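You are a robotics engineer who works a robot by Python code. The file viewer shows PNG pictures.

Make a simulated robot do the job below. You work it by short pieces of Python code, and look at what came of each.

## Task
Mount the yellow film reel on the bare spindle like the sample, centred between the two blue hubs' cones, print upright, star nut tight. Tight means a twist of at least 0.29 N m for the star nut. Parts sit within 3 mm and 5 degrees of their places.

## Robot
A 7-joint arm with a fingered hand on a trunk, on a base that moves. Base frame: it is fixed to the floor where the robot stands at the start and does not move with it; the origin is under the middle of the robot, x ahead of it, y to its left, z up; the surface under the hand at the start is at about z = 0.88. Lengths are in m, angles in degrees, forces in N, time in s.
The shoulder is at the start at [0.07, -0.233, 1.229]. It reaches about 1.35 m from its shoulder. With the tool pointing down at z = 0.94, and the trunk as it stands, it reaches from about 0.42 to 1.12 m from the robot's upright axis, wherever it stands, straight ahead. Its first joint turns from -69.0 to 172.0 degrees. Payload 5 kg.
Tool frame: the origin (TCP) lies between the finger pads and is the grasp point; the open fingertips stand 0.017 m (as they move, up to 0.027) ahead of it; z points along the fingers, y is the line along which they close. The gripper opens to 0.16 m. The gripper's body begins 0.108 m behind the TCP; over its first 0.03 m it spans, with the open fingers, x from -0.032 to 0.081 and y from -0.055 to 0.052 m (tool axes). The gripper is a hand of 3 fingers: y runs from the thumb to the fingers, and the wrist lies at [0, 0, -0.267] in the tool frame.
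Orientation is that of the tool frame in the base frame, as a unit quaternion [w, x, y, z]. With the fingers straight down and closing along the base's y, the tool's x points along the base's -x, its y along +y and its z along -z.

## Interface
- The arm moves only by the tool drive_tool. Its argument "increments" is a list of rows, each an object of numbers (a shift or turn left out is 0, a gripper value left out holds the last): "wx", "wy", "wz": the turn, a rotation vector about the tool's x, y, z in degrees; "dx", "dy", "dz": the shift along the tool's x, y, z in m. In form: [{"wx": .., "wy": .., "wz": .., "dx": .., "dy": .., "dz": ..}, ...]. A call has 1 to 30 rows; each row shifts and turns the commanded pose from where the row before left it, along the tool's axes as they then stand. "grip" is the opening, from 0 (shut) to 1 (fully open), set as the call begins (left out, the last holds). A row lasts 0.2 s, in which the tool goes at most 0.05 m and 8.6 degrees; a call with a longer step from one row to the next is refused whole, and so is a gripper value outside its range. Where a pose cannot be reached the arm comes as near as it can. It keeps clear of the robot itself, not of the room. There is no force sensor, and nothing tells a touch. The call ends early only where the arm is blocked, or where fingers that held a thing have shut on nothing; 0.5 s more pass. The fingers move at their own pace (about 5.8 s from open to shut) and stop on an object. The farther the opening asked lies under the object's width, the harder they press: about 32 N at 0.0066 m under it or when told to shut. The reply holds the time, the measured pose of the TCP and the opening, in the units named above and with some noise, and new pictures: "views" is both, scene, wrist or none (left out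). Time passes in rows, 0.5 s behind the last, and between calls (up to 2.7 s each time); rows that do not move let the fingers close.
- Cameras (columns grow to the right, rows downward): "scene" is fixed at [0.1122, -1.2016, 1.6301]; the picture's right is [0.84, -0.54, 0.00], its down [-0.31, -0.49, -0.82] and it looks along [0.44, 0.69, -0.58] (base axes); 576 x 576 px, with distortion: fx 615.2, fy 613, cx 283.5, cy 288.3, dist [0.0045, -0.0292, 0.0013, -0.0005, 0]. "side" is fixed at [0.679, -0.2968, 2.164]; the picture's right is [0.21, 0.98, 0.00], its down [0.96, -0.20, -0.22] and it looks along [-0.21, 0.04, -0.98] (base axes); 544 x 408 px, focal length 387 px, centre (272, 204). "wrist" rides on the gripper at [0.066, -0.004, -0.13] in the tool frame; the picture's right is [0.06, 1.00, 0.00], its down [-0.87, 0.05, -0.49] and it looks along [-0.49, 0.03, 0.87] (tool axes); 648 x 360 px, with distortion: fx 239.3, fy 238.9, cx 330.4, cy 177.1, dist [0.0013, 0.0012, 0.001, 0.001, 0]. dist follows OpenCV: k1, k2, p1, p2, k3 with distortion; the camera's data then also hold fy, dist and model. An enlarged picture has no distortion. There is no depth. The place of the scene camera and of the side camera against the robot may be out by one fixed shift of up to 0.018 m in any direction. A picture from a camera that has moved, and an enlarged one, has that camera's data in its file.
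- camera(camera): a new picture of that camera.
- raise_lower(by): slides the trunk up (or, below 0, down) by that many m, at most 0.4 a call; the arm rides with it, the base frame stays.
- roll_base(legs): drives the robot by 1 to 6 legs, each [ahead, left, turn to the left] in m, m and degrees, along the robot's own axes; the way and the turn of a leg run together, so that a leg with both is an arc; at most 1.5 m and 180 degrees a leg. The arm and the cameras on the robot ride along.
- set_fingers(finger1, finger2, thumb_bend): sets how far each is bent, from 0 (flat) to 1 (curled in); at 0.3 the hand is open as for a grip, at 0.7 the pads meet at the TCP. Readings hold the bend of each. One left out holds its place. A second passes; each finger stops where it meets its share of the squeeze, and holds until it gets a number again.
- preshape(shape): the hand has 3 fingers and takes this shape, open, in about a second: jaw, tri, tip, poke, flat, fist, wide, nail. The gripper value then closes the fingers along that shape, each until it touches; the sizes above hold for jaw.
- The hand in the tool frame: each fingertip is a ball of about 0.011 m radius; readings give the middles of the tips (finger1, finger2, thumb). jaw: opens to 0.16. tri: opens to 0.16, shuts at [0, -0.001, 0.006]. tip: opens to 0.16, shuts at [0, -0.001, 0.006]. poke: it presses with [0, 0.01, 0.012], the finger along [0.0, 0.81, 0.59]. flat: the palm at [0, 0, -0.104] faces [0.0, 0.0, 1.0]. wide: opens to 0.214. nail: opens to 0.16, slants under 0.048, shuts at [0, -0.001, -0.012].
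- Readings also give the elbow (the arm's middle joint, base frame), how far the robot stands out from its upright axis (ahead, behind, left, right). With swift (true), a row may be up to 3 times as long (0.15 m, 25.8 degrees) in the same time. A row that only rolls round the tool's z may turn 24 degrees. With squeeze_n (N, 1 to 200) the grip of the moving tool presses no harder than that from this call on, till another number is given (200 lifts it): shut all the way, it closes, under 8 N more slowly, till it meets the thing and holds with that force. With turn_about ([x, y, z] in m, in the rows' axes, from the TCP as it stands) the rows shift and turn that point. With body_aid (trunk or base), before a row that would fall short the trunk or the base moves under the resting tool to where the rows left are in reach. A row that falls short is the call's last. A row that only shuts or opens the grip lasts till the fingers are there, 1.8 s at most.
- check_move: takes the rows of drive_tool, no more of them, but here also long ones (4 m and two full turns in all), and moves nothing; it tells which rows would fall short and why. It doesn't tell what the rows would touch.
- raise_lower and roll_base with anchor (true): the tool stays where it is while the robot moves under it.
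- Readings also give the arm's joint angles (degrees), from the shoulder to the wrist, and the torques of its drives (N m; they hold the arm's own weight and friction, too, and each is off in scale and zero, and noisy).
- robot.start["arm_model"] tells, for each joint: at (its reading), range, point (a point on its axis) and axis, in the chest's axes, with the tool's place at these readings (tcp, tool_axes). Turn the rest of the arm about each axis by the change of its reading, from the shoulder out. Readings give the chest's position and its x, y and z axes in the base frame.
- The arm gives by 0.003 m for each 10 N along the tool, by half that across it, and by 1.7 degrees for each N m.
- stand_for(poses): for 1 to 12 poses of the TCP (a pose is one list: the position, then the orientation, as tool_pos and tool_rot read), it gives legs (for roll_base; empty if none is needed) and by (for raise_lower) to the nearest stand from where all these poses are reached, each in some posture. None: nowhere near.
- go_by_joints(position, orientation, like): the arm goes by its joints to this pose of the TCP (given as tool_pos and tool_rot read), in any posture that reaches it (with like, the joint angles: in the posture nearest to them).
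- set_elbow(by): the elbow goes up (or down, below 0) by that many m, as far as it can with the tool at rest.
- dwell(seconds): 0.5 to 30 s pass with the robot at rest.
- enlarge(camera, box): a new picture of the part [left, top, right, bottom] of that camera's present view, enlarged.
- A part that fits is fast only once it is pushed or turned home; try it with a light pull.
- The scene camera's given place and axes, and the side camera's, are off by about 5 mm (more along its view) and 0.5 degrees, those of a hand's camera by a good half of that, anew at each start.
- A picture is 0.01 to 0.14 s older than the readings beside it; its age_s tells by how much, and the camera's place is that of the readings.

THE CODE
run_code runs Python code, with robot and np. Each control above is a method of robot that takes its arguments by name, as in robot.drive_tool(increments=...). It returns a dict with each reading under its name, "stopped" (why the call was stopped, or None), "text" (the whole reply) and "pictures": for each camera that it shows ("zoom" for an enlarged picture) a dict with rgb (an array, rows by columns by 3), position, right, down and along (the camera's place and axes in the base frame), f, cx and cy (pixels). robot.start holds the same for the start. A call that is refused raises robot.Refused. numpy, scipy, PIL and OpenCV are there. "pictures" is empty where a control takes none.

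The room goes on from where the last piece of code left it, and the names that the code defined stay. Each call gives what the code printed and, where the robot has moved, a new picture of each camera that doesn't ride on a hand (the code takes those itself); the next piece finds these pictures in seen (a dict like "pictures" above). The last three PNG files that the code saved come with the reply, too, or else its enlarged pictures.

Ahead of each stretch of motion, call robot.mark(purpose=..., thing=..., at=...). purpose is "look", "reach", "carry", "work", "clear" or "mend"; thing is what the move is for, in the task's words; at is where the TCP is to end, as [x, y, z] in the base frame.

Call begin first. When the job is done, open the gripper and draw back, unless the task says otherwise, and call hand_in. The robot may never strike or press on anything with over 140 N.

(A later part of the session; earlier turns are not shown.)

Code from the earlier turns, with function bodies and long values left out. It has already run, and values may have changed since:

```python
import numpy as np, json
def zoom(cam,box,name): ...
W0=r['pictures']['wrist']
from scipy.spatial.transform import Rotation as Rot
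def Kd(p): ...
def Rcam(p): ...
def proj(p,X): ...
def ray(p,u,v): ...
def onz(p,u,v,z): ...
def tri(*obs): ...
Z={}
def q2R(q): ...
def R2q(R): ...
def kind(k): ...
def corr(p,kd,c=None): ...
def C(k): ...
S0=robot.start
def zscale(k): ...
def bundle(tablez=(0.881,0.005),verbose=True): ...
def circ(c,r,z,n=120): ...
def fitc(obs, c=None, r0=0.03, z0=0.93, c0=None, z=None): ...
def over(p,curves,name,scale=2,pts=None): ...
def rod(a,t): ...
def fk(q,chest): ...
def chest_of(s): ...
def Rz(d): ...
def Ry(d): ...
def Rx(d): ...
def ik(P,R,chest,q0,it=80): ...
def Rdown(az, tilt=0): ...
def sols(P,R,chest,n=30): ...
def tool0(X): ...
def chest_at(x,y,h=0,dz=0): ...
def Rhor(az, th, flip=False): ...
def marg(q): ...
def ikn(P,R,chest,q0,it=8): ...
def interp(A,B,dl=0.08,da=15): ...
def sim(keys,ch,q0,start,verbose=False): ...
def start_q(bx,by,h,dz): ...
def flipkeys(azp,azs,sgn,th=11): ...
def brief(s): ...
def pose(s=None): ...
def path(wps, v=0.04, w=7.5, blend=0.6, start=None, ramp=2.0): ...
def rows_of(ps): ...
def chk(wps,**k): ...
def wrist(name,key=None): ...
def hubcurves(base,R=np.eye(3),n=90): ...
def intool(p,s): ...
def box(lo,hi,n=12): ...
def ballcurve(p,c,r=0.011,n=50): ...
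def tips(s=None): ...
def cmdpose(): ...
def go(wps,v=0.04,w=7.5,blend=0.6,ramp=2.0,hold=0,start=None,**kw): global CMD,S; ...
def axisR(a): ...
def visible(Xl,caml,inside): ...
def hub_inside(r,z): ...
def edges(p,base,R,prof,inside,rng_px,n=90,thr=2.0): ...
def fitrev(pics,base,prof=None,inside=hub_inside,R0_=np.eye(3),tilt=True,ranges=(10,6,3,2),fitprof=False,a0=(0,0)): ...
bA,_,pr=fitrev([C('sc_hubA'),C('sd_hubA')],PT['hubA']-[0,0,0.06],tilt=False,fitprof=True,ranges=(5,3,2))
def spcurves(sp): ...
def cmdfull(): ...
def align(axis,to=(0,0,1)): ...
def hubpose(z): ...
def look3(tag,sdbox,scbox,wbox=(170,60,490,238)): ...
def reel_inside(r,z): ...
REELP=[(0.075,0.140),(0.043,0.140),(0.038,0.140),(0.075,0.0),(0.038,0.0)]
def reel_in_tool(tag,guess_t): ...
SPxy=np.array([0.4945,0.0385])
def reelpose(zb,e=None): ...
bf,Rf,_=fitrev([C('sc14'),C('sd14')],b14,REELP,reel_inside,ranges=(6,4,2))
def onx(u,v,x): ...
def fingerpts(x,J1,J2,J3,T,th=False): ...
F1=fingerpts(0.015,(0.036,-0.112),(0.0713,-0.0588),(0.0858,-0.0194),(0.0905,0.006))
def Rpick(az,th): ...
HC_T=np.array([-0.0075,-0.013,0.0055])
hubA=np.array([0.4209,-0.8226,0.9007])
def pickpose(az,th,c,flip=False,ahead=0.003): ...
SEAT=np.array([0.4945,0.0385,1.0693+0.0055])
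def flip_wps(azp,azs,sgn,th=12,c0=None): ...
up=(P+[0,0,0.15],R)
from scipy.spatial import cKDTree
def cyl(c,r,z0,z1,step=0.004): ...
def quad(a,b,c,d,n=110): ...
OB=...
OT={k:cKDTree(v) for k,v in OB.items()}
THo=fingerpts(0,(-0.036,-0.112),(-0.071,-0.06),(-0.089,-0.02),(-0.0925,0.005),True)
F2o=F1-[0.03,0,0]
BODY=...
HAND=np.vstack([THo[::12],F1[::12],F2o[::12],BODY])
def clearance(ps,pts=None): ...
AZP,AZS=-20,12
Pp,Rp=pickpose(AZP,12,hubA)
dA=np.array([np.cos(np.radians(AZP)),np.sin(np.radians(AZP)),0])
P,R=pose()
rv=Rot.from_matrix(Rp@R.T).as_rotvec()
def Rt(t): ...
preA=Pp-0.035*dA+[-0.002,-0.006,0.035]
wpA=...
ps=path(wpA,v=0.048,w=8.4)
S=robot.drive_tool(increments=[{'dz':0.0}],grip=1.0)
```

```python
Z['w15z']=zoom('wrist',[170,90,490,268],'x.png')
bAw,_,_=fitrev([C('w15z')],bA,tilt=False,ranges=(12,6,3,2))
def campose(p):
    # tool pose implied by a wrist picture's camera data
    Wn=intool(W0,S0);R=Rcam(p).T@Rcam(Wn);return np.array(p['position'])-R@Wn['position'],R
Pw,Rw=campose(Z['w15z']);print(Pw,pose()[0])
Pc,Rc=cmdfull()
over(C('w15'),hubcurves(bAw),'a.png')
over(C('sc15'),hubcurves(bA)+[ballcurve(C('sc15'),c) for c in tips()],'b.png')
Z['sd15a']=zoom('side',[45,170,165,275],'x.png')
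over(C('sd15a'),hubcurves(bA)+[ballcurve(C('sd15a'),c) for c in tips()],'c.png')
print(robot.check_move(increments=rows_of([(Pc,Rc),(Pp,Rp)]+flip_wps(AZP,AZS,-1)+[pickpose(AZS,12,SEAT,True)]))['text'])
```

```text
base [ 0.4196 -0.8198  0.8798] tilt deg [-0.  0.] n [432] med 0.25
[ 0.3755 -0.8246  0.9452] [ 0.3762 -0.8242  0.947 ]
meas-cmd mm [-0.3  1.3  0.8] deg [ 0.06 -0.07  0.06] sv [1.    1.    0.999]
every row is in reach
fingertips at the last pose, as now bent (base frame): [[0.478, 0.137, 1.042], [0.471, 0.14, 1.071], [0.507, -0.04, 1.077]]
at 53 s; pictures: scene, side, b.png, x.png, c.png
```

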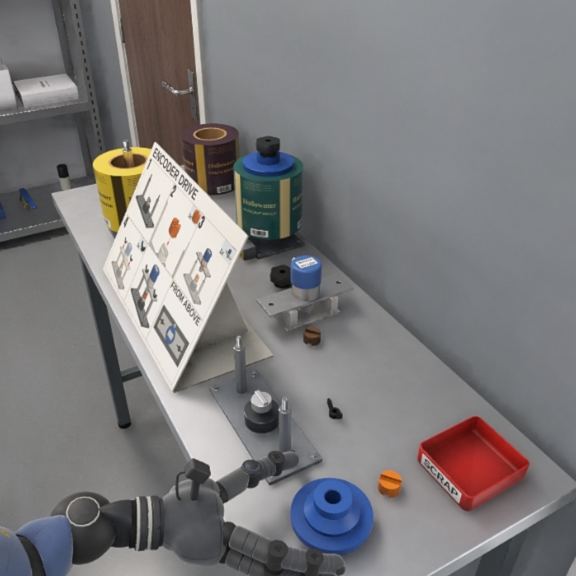

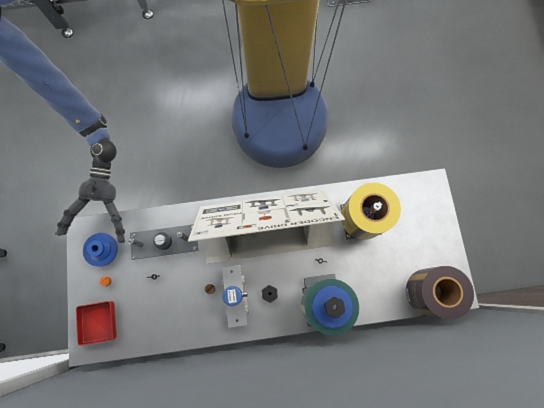

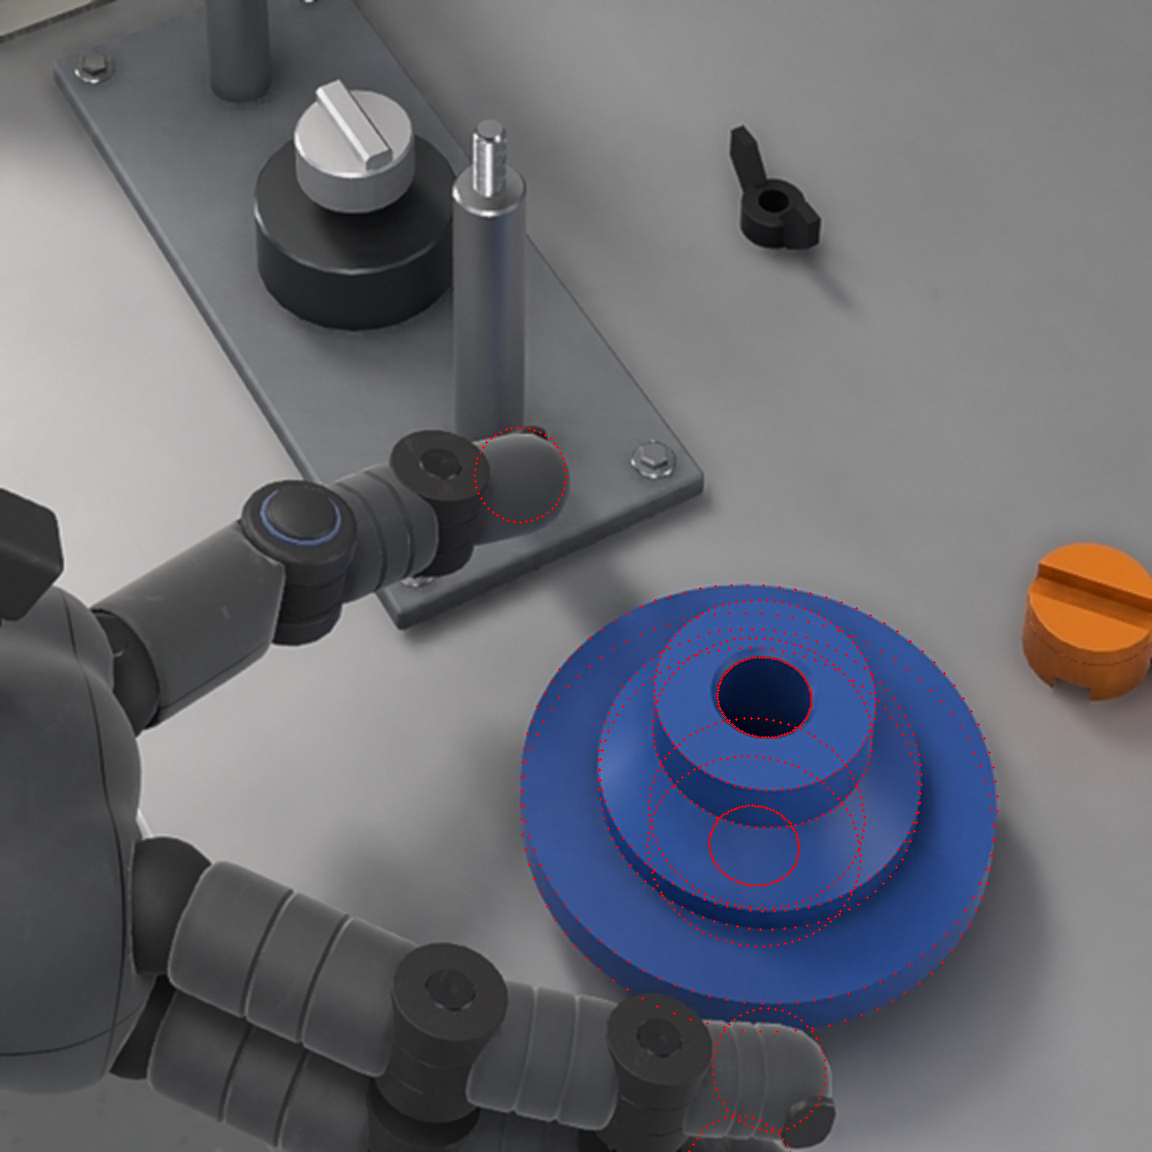

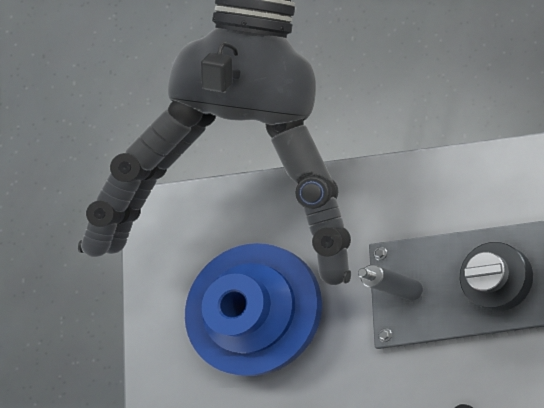

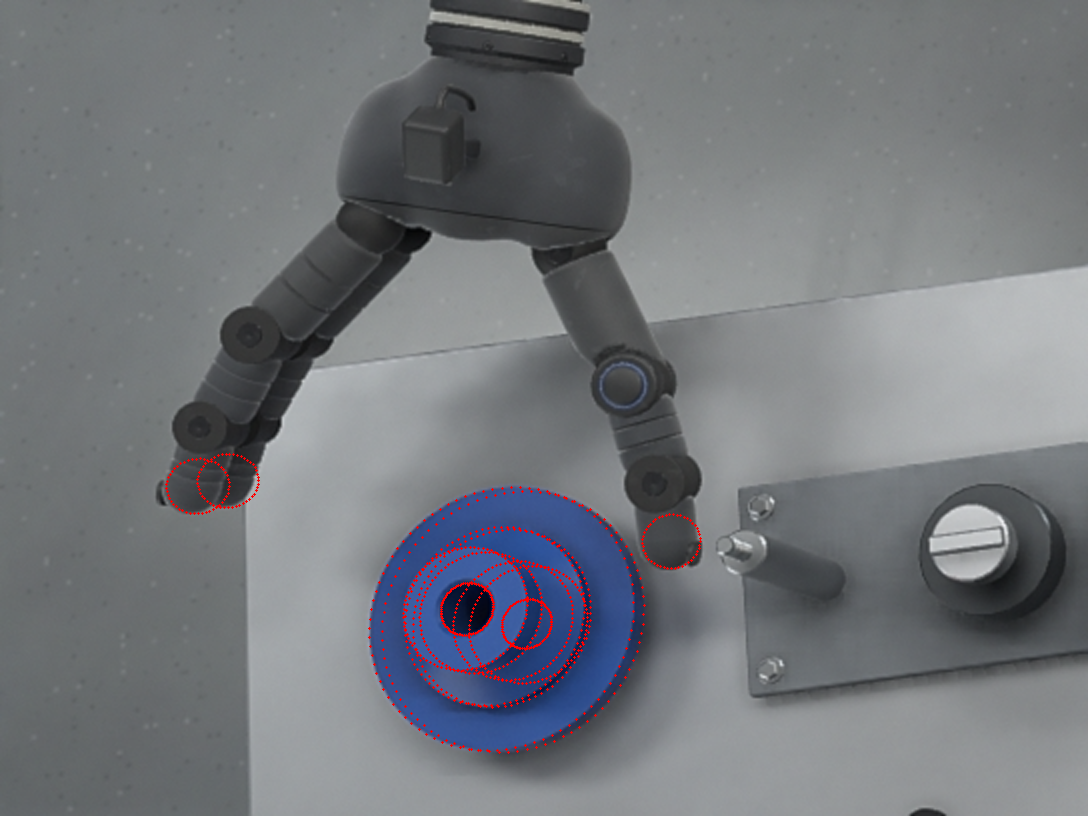

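```python
hubA=bAw+[0,-0.0005,0.0207]
Pp,Rp=pickpose(AZP,12,hubA)
go([(Pp,Rp)],v=0.015,ramp=1,start=(Pw,Rw),hold=1)
Z['w16z']=zoom('wrist',[150,90,510,290],'a.png')
b16,_,_=fitrev([C('w16z')],bAw,tilt=False,ranges=(12,6,3,2))
Pw,Rw=campose(Z['w16z'])
print('hub mid in tool',Rw.T@(b16+[0,0,0.0205]-Pw));print('tips rel flange mid',Pw+np.array(S['fingertips'])@Rw.T-b16-[0,0,0.0205])
Z['sc16']=zoom('scene',[220,396,400,576],'b.png')
```

```text
6 rows; err mm [ 0.6 -0.4  0.9] deg [-0.04  0.03  0.02]
{'stopped': None, 'time_s': 54.8, 'tool_pos': [0.41, -0.8298, 0.9114], 'tool_rot': [0.146, 0.772, -0.089, 0.612], 'gripper_width': 0.1594, 'bend': [0.3, 0.3, 0.3], 'fingertips': [[0.015, 0.0898, 0.0055], [-0.0147, 0.091, 0.0056], [0.0003, -0.0917, 0.0048]], 'joint angles': [54.8, 68.3, -122.2, 87.5, 58.1, -33.1, 168.4], 'joint torques': [22.46, 22.83, 10.5, -2.95, 3.16, 0.37, -0.38], 'elbow': [-0.0959, -0.8199, 1.3719], 'robot x, y, heading': [-0.2766, -0.0614, -5.1]}
base [ 0.4192 -0.8211  0.8809] tilt deg [-0.  0.] n [383] med 0.25
hub mid in tool [-0.0062 -0.0147  0.0074]
tips rel flange mid [[-0.03   -0.0968  0.0332]
 [-0.0373 -0.0992  0.0045]
 [ 0.0237  0.0736 -0.0021]]
at 55 s; pictures: scene, side, a.png, b.png
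```

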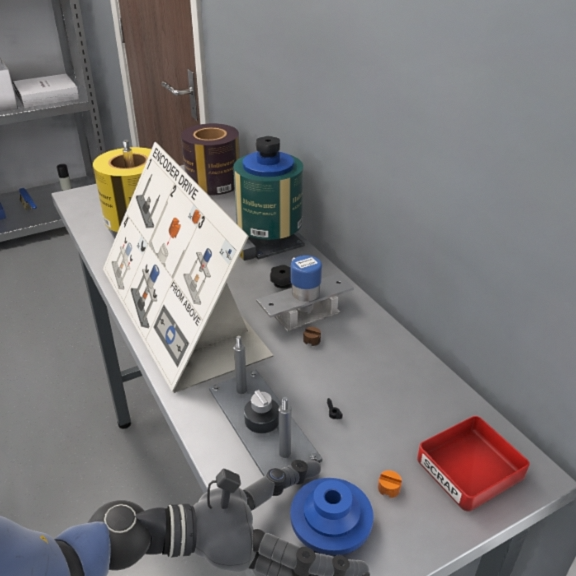

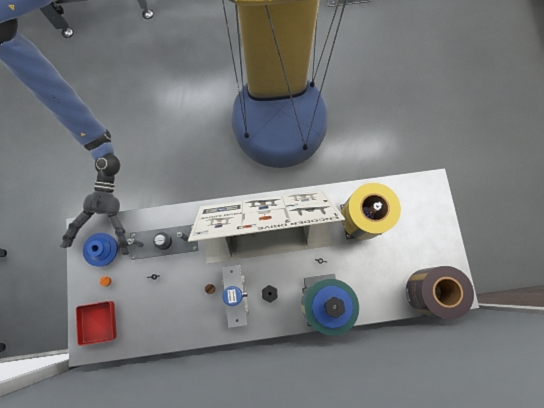

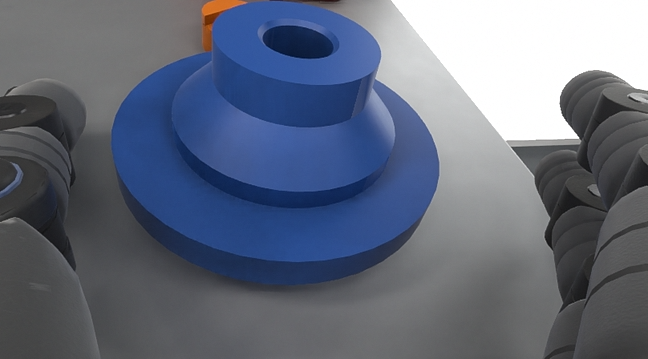

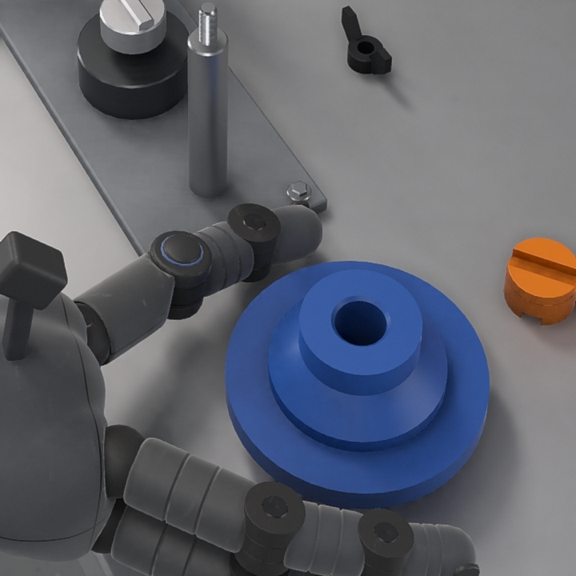

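```python
S=robot.set_fingers(finger2=0.62,thumb_bend=0.40);print(S['text'])
def hub_in_tool(tag,b_t,a_t,box=(150,90,510,290),name='a.png',ranges=(14,8,4,2)):
    Z[tag]=zoom('wrist',list(box),name);Pw,Rw=campose(Z[tag])
    b,Rh,_=fitrev([C(tag)],Pw+Rw@b_t,R0_=align([0,0,1.],Rw@a_t),ranges=ranges)
    bt,at=Rw.T@(b-Pw),Rw.T@Rh[:,2]
    print('mid in tool',bt+0.0205*at,'axis',at,'world axis',Rh[:,2])
    T=np.array(S['fingertips'])-bt-0.0205*at;h=T@at;print('tips h',h,'r',np.linalg.norm(T-np.outer(h,at),axis=1))
    over(C(tag),hubcurves(b,Rh),name)
    return bt,at,b,Rh
bt,at,b17,R17=hub_in_tool('w17z',Rw.T@(b16-Pw),Rw.T@[0,0,1.])
Z['sc17']=zoom('scene',[220,396,400,576],'b.png')
Z['sd17']=zoom('side',[50,195,150,270],'c.png')
```

```text
time_s: 56.0
tool_pos: [0.4111, -0.8307, 0.9111]
tool_rot: [0.147, 0.772, -0.09, 0.612]
gripper_width: 0.1623
shape: fingers
bend: [0.3, 0.54, 0.36]
fingertips: [[0.015, 0.0898, 0.0055], [-0.015, 0.0403, 0.0117], [0.0004, -0.0858, 0.0042]]
joint angles: [54.9, 68.3, -122.2, 87.5, 57.9, -33.1, 168.5]
joint torques: [23.35, 22.32, 11.14, -2.73, 3.34, 0.5, -0.49]
elbow: [-0.0916, -0.8203, 1.3717]
trunk travel left (down, up): [-0.916, 0.024]
robot x, y, heading: [-0.2766, -0.0614, -5.1]
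stands out: [0.795, 0.28, 0.28, 0.836]
chest position: [-0.2754, -0.0675, 1.5244]
chest axes: [[0.9961, -0.0887, -0.0028], [0.0887, 0.996, 0.0063], [0.0022, -0.0065, 1.0]]
base [ 0.42   -0.8206  0.8808] tilt deg [0.31 6.19] n [175] med 0.81
mid in tool [-0.0051 -0.0178  0.0062] axis [ 0.9708  0.0132 -0.2397] world axis [0.0045 0.1083 0.9941]
tips h [ 0.0211 -0.0102  0.0049] r [0.1074 0.0583 0.0681]
at 56 s; pictures: scene, side, a.png, b.png, c.png
```

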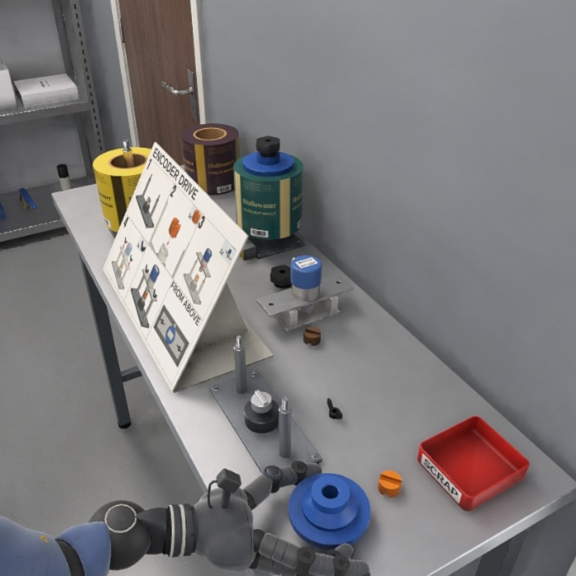

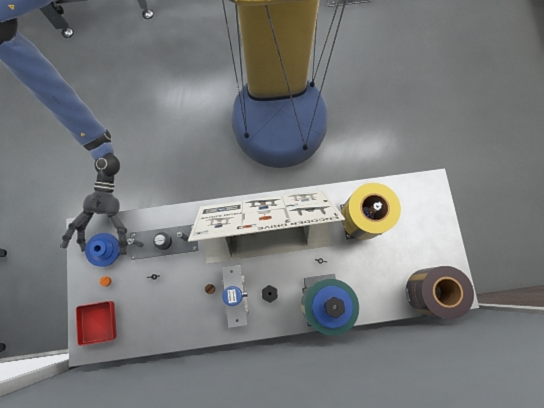

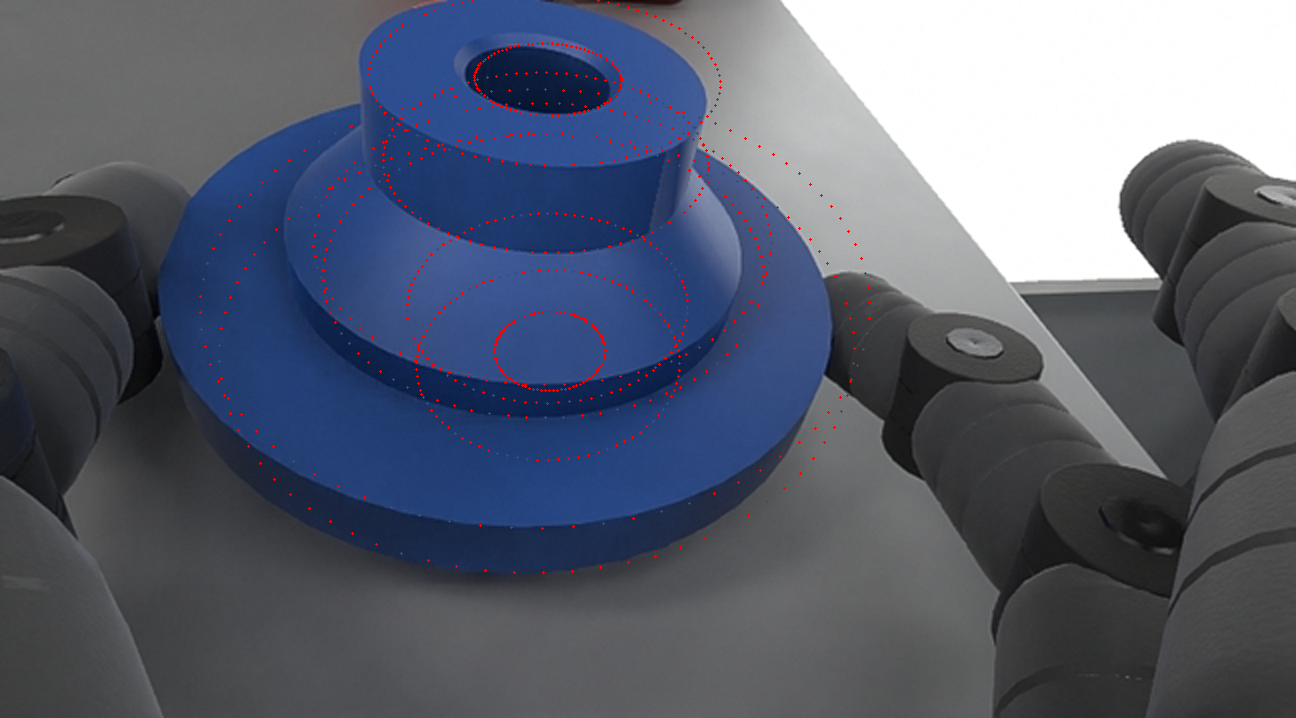

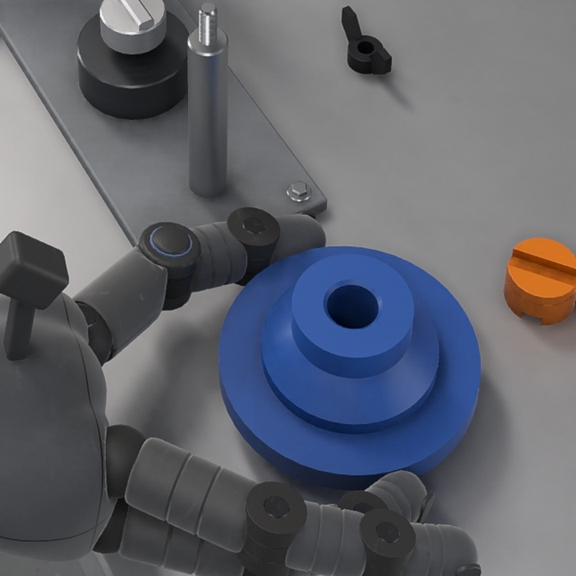

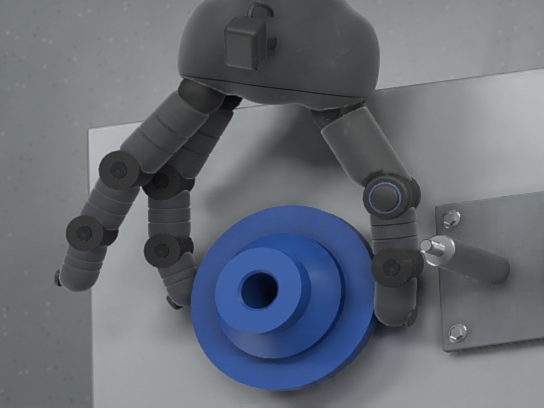

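```python
at0=Rw.T@[0,0,1.]
bt,at,b17,R17=hub_in_tool('w17z',np.array([-0.0055,-0.0235,0.003])-0.0205*at0,at0,box=(110,80,510,302))
Pw,Rw=campose(Z['w17z'])
b17f,R17f,_=fitrev([C('sc17'),C('sd17')],b17+[0.001,-0.002,0])
sdt=intool(C('sd17'),S);sct=intool(C('sc17'),S);off=Rw.T@(b17-b17f)
JJ={}
for nm,a,b in (('tJ2',(384,197),(166,239)),('tJ3',(392,270),(252,226))):
    X,e=tri((sdt,*a),(sct,*b));JJ[nm]=X+off;print(nm,X+off,e)
def onx2(p,u,v,x):
    o,r=ray(p,u,v);o=o+off;return o+r*(x-o[0])/r[0]
JJ['fJ2']=onx2(sdt,162,182,-0.003);JJ['fJ3']=onx2(sdt,163,252,-0.004);print(JJ)
TH=fingerpts(0,(-0.036,-0.112),JJ['tJ2'][1:],JJ['tJ3'][1:],S['fingertips'][2][1:],True)
F2=fingerpts(-0.015,(0.036,-0.112),JJ['fJ2'][1:],JJ['fJ3'][1:],S['fingertips'][1][1:])
mid=bt+0.0205*at
for nm,X in (('thumb',TH),('f2',F2),('f1',F1),('body',BODY)):
    Y=X-mid;h=Y@at;r=np.linalg.norm(Y-np.outer(h,at),axis=1);m=r<0.078
    print(nm,'drop',round(h[m].max()-0.0055,4) if m.any() else None, r.min())
```

```text
base [ 0.4216 -0.8133  0.8794] tilt deg [-0.09  0.11] n [398] med 0.24
mid in tool [-0.0058 -0.0233  0.006 ] axis [ 0.9705  0.1157 -0.2116] world axis [-0.0025  0.0024  1.    ]
tips h [ 0.0334 -0.0028 -0.0009] r [0.11   0.0644 0.0629]
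base [ 0.4226 -0.815   0.8801] tilt deg [ 0.18 -0.09] n [459, 456] med 0.25
tJ2 [ 0.014  -0.0746 -0.0643] [0.0008677261334983129, 0.0008677261334983113]
tJ3 [ 0.0098 -0.0844 -0.0217] [0.001024100521505078, 0.0010241005215050239]
{'tJ2': array([ 0.014 , -0.0746, -0.0643]), 'tJ3': array([ 0.0098, -0.0844, -0.0217]), 'fJ2': array([-0.003 ,  0.0586, -0.0526]), 'fJ3': array([-0.004 ,  0.0523, -0.0113])}
thumb drop 0.0244 0.05182492333894776
f2 drop 0.0109 0.053957876214998916
f1 drop None 0.09228243819936276
body drop None 0.09461948065205512
at 56 s; pictures: a.png
```

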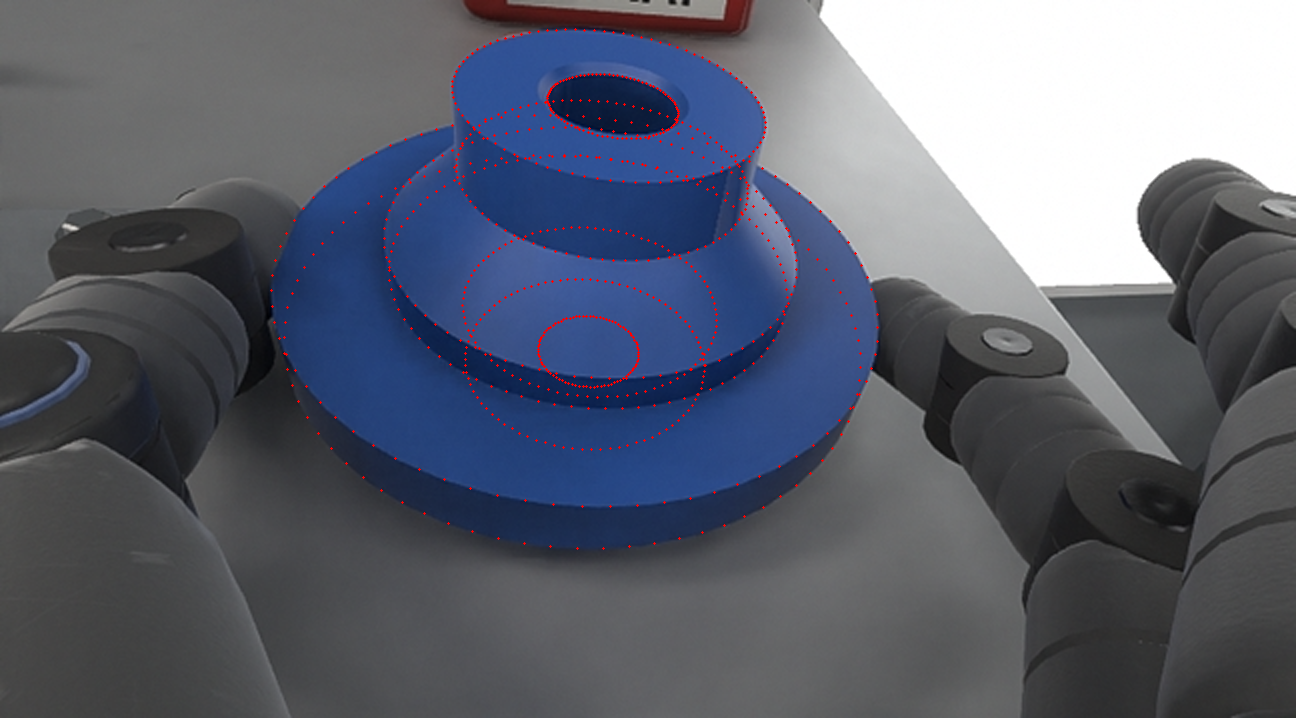

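```python
def hub_target(az,midw,at_,mid_,up=-1):
    # tool pose with the hub's axis along up*z and the fingers' level direction at azimuth az
    f=np.array([0,0,1.])-at_[2]*at_;f/=np.linalg.norm(f)
    A=np.c_[f,np.cross(at_,f),at_]
    d=np.array([np.cos(np.radians(az)),np.sin(np.radians(az)),0]);z=np.array([0,0,float(up)])
    R=np.c_[d,np.cross(z,d),z]@A.T
    return np.array(midw)-R@mid_,R
robot.mark(purpose='carry',thing='upper blue hub',at=[float(x) for x in hub_target(AZS,SEAT+[0,0,0.012],at,mid)[0]])
P,R=pose()
go([(P+[0,-0.003,0.035],R)],v=0.015,ramp=1,start=(P,R))
bt2,at2,b18,R18=hub_in_tool('w18z',bt,at,box=(110,80,510,302))
Z['sc18']=zoom('scene',[220,386,400,566],'b.png')
```

```text
4 rows; err mm [-0.2 -1.   1.9] deg [0.04 0.08 0.17]
{'stopped': None, 'time_s': 57.1, 'tool_pos': [0.4109, -0.8347, 0.948], 'tool_rot': [0.146, 0.773, -0.089, 0.612], 'gripper_width': 0.1504, 'bend': [0.3, 0.5, 0.39], 'fingertips': [[0.015, 0.0898, 0.0055], [-0.0147, 0.0492, 0.0121], [0.0003, -0.0743, 0.0062]], 'joint angles': [54.2, 72.2, -116.9, 91.9, 54.6, -31.9, 166.0], 'joint torques': [22.43, 23.94, 13.36, -2.33, 4.12, 0.42, -0.33], 'elbow': [-0.1231, -0.8358, 1.3898], 'robot x, y, heading': [-0.2766, -0.0613, -5.1]}
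base [ 0.4205 -0.8159  0.9189] tilt deg [-0.67 -7.42] n [160] med 0.91
mid in tool [-0.0048 -0.0206  0.005 ] axis [ 0.9545  0.24   -0.1771] world axis [-0.0129 -0.1261  0.9919]
tips h [ 0.0454  0.0061 -0.0082] r [0.1026 0.0706 0.0533]
at 57 s; pictures: scene, side, a.png, b.png
```

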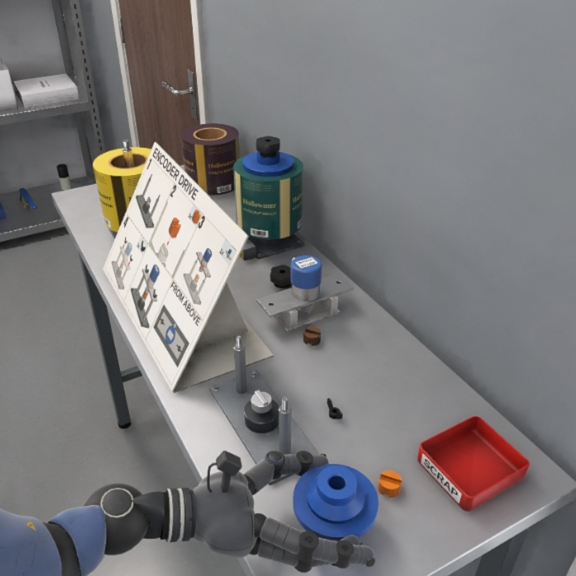

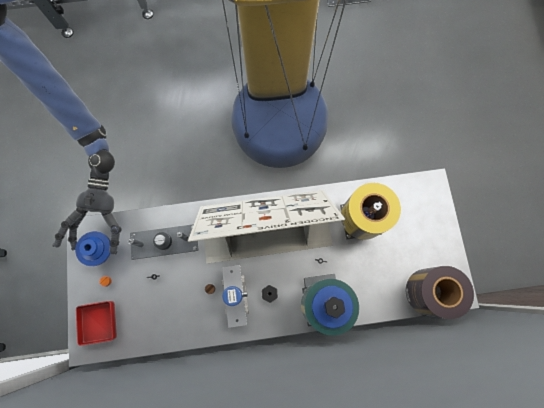

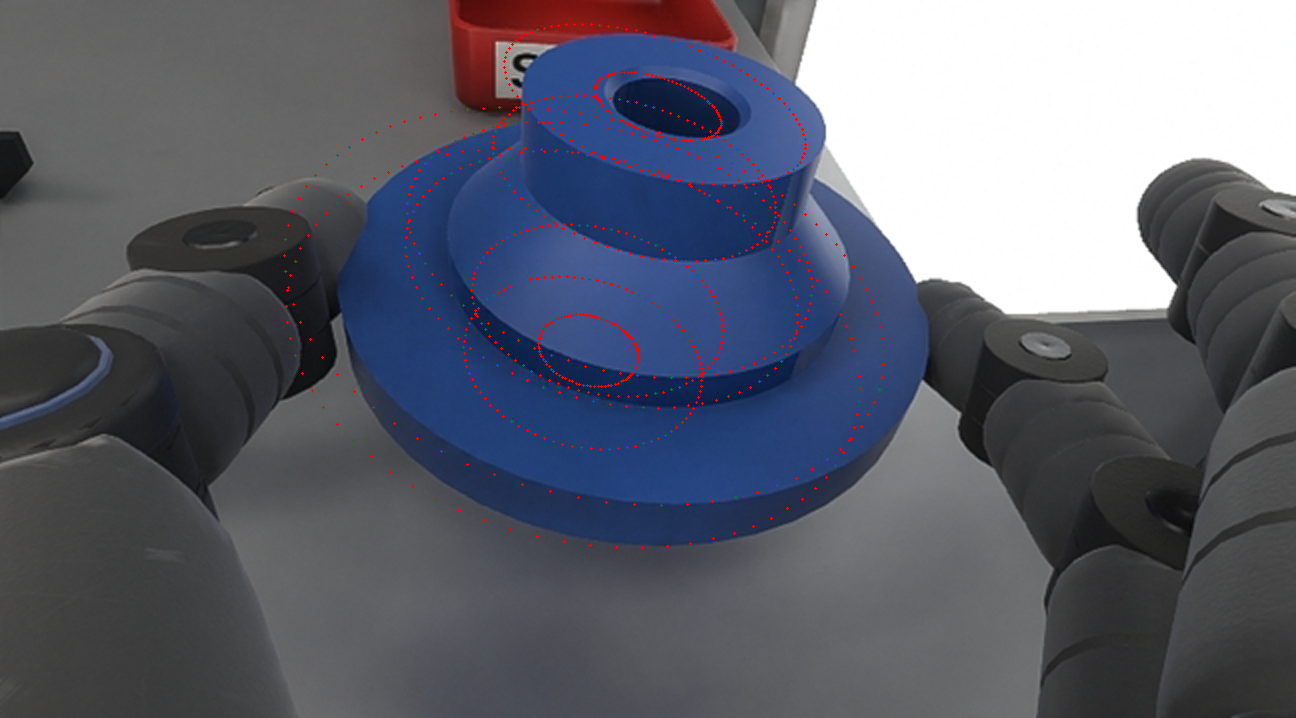

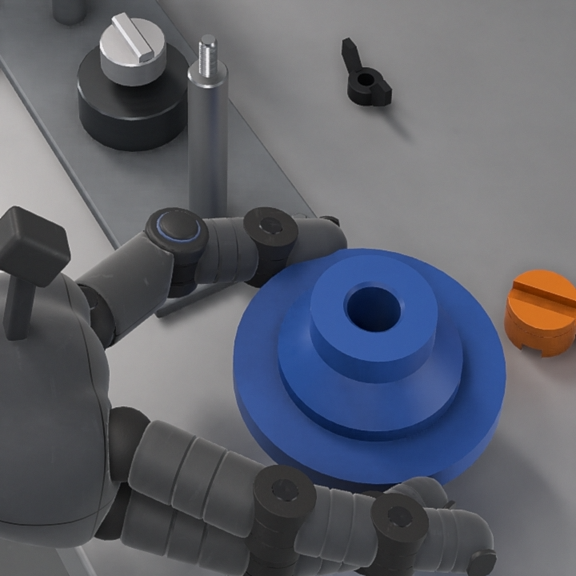

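```python
def guess_bt(at_): 
    T=np.array(S['fingertips']);return (T[1]+T[2])/2+[0.0015,0,-0.002]-0.0205*at_
bt,at,b18,R18=hub_in_tool('w18z',guess_bt(at),at,box=(110,80,510,302))
mid=bt+0.0205*at
def hubcloud(bt,at): 
    Rh=align([0,0,1.],at);return np.vstack(hubcurves(bt,Rh,40))
HC_T=mid.copy()
P,R=pose();d=dA
wpF=[(P+[-0.005,0,0.14],R)]
for t,c in ((0.22,[0.39,-0.68,1.19]),(0.5,[0.39,-0.44,1.24]),(0.78,[0.42,-0.18,1.25]),(1,[0.48,0.02,1.225])):
    Ri=Rz((AZS-AZP)*t)@Rot.from_rotvec(-np.pi*t*d).as_matrix()@R
    wpF.append((np.array(c)-Ri@mid,Ri))
SPxy=np.array([0.4944,0.0385])
wpF.append(hub_target(AZS,np.r_[SPxy,1.1157+0.0395+0.015],at,mid))
ps=path(wpF,v=0.046,w=8.3);print(len(ps))
clearance(ps,np.vstack([HAND,hubcloud(bt,at)]))
print(robot.check_move(increments=rows_of(ps[::2]+[ps[-1],hub_target(AZS,SEAT,at,mid)]))['text'])
```

```text
base [ 0.4195 -0.8263  0.918 ] tilt deg [ 0.19 -0.34] n [390] med 0.24
mid in tool [-0.0061 -0.0131  0.0073] axis [ 0.971   0.1202 -0.2067] world axis [ 0.0021 -0.0028  1.    ]
tips h [ 0.0332 -0.0019 -0.001 ] r [0.0997 0.0631 0.0615]
30
{'posts': (0.0305, [0.41, -0.83, 0.95]), 'plate': (0.0428, [0.41, -0.83, 0.95]), 'orange': (0.05, [0.41, -0.83, 0.95]), 'table': (0.0385, [0.41, -0.83, 0.95]), 'card': (0.0334, [0.49, 0.05, 1.16]), 'reel': (0.0216, [0.49, 0.05, 1.16]), 'spindle': (0.0164, [0.49, 0.05, 1.16])}
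every row is in reach
fingertips at the last pose, as now bent (base frame): [[0.477, 0.139, 1.041], [0.484, 0.102, 1.077], [0.504, -0.02, 1.076]]
at 57 s; pictures: scene, side, a.png
```

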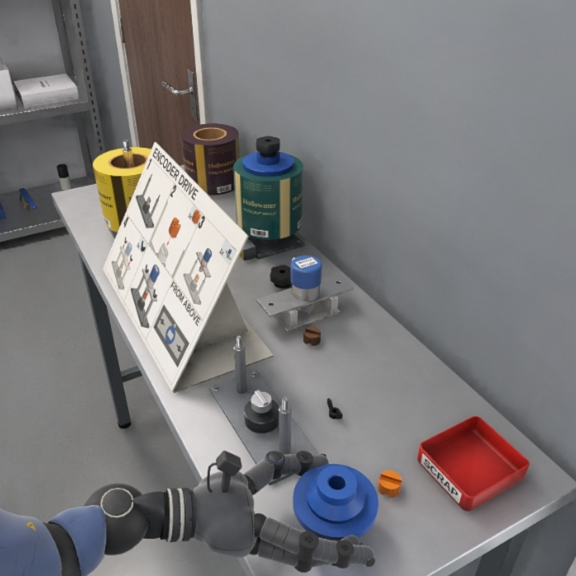

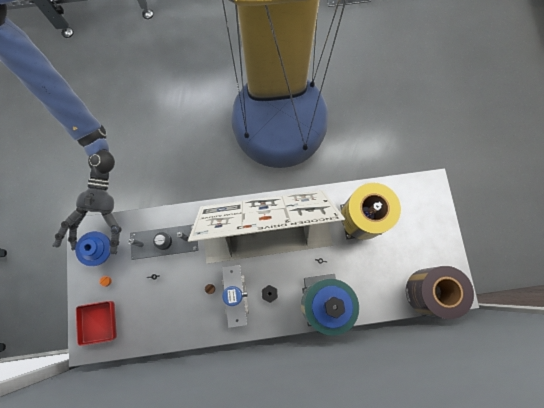

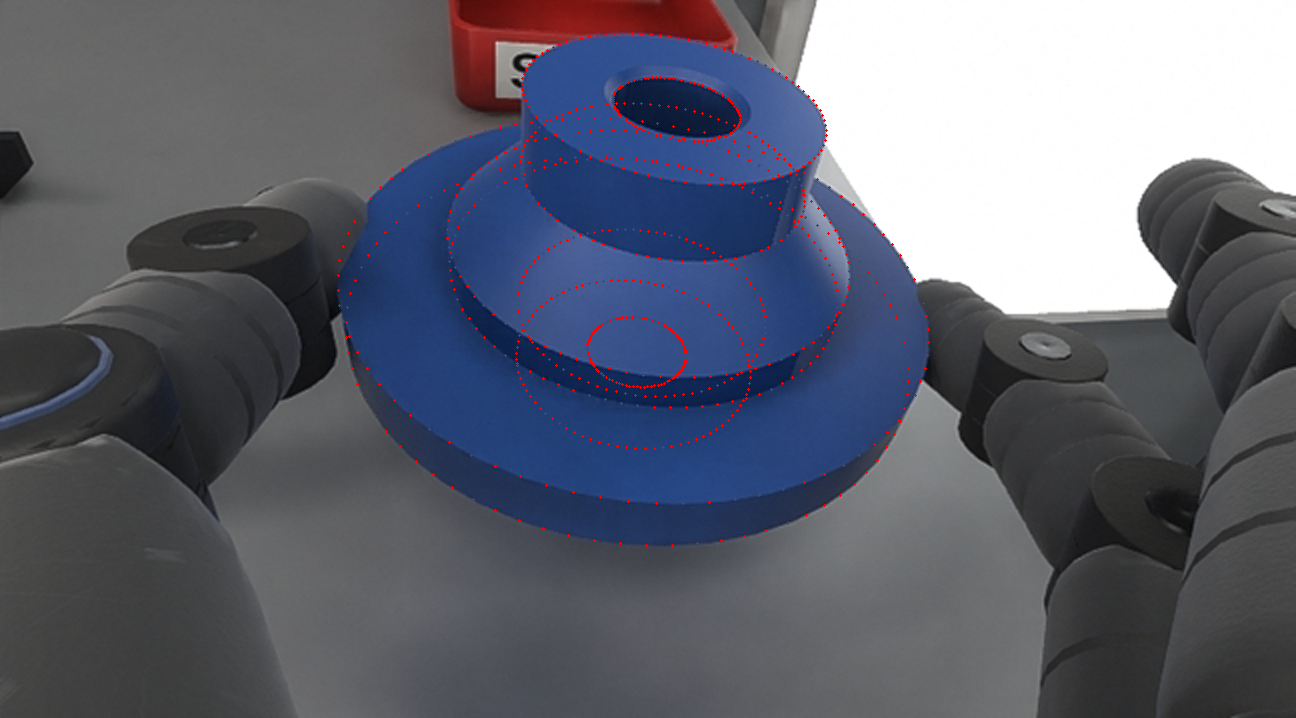

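```python
wpF[-1]=hub_target(AZS,np.r_[SPxy,1.1157+0.0395+0.018],at,mid)
go(wpF,v=0.046,w=8.3,start=cmdfull(),hold=1)
bt,at,b19,R19=hub_in_tool('w19z',guess_bt(at),at,box=(110,40,510,262))
Z['sc19']=zoom('scene',[70,70,190,190],'b.png');Z['sd19']=zoom('side',[325,155,435,238],'c.png')
b19f,R19f,_=fitrev([C('sc19'),C('sd19')],b19,R0_=Rx(180),a0=-R19[:2,2])
```

```text
meas-cmd mm [ 0.8 -1.3  1.4] deg [-0.03  0.17 -0.04] sv [1.001 1.    0.999]
30 rows; err mm [-1.2  1.  -0. ] deg [0.24 0.2  0.45]
{'stopped': None, 'time_s': 64.5, 'tool_pos': [0.4852, 0.0504, 1.1642], 'tool_rot': [0.775, -0.105, 0.622, 0.038], 'gripper_width': 0.1498, 'bend': [0.3, 0.5, 0.39], 'fingertips': [[0.015, 0.0898, 0.0055], [-0.0145, 0.05, 0.0119], [0.0003, -0.0743, 0.0062]], 'joint angles': [22.8, 13.7, -71.4, 107.5, 55.1, -16.0, -91.4], 'joint torques': [27.56, -7.81, 11.28, 12.79, 0.11, 2.41, -0.36], 'elbow': [-0.0137, -0.416, 1.0188], 'robot x, y, heading': [-0.2766, -0.0614, -5.1]}
base [0.4925 0.0407 1.1924] tilt deg [1.21 0.22] n [393] med 0.24
mid in tool [-0.0057 -0.0125  0.0072] axis [ 0.9663  0.1205 -0.2277] world axis [-0.0225  0.0002 -0.9997]
tips h [ 0.0327 -0.0021 -0.0014] r [0.0992 0.0633 0.062 ]
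base [0.4935 0.0404 1.1948] tilt deg [ 1.16 -0.16] n [344, 329] med 0.42
at 65 s; pictures: scene, side, a.png, b.png, c.png
```

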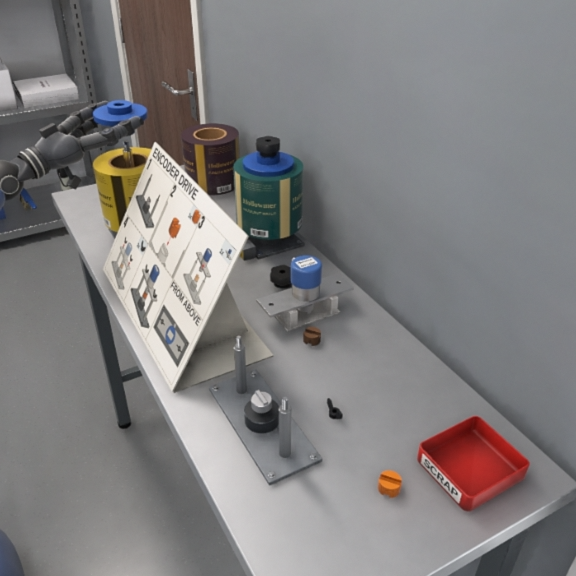

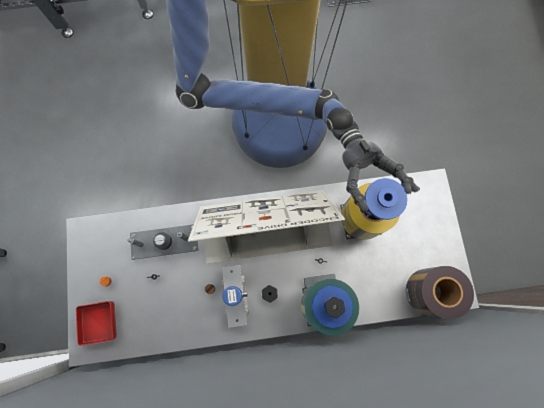

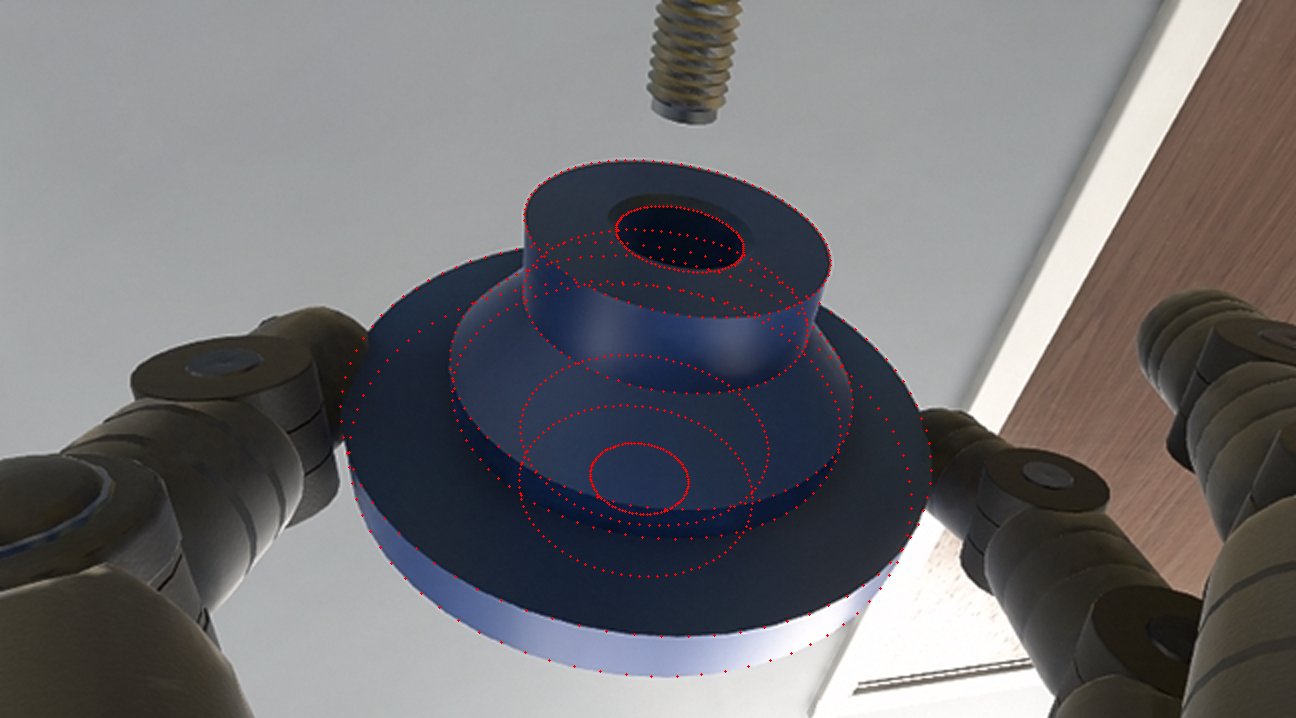

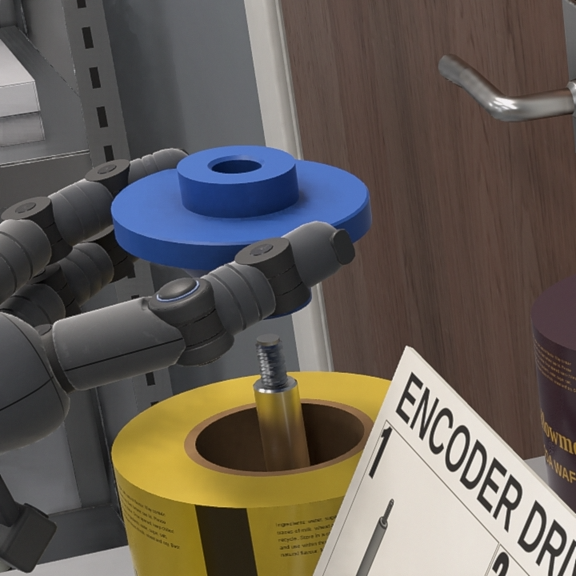

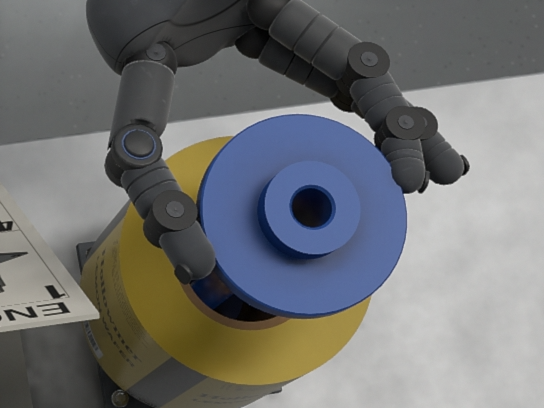

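```python
Pw,Rw=campose(Z['w19z']);mid=bt+0.0205*at
wt=intool(C('w19z'),{'tool_pos':Pw,'tool_rot':R2q(Rw)})
def onxw(u,v,x):
    o,r=ray(wt,u/2-.25,v/2-.25);return o+r*(x-o[0])/r[0]
JJ={'tJ3':onxw(222,362,0.0118),'tJ2':onxw(-5,505,0.0165),'fJ3':onxw(1047,474,-0.004),'fJ2':onxw(1185,630,-0.003)};print(JJ)
TH=fingerpts(0,(-0.036,-0.112),JJ['tJ2'][1:],JJ['tJ3'][1:],S['fingertips'][2][1:],True)
F2=fingerpts(-0.015,(0.036,-0.112),JJ['fJ2'][1:],JJ['fJ3'][1:],S['fingertips'][1][1:])
for nm,X in (('thumb',TH),('f2',F2),('f1',F1),('body',BODY),('thumb open',THo),('f2 open',F2o)):
    Y=X-mid;h=Y@at;r=np.linalg.norm(Y-np.outer(h,at),axis=1);m=r<0.077
    print(nm,'drop',round(h[m].max()-0.0055,4) if m.any() else None, r.min())
Pc,Rc=cmdfull();print(Pw,Pc)
over(C('w19z'),spcurves(np.r_[SPxy,1.1157]),'a.png')
clearance([(Pw,Rw),hub_target(AZS,SEAT+[0,0,0.024],at,mid)],np.vstack([TH[::5],F2[::5],F1[::5],BODY]))
```

```text
{'tJ3': array([ 0.0118, -0.0775, -0.0184]), 'tJ2': array([ 0.0165, -0.0738, -0.0644]), 'fJ3': array([-0.004 ,  0.0591, -0.0125]), 'fJ2': array([-0.003 ,  0.0617, -0.0529])}
thumb drop 0.0145 0.051074182859737007
f2 drop 0.0119 0.052939332906476066
f1 drop None 0.08320011803703066
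body drop None 0.09400690440006404
thumb open drop 0.023 0.06880069733820002
f2 open drop None 0.08817353741415128
meas-cmd mm [-1.1  0.6 -0.7] deg [0.22 0.16 0.4 ] sv [1.    1.    0.999]
[0.4841 0.051  1.1634] [0.4863 0.0498 1.1649]
{'card': (0.0255, [0.49, 0.05, 1.09]), 'spindle': (0.0408, [0.49, 0.05, 1.1]), 'reel': (0.0038, [0.49, 0.05, 1.09])}
at 65 s; pictures: scene, side, a.png
```

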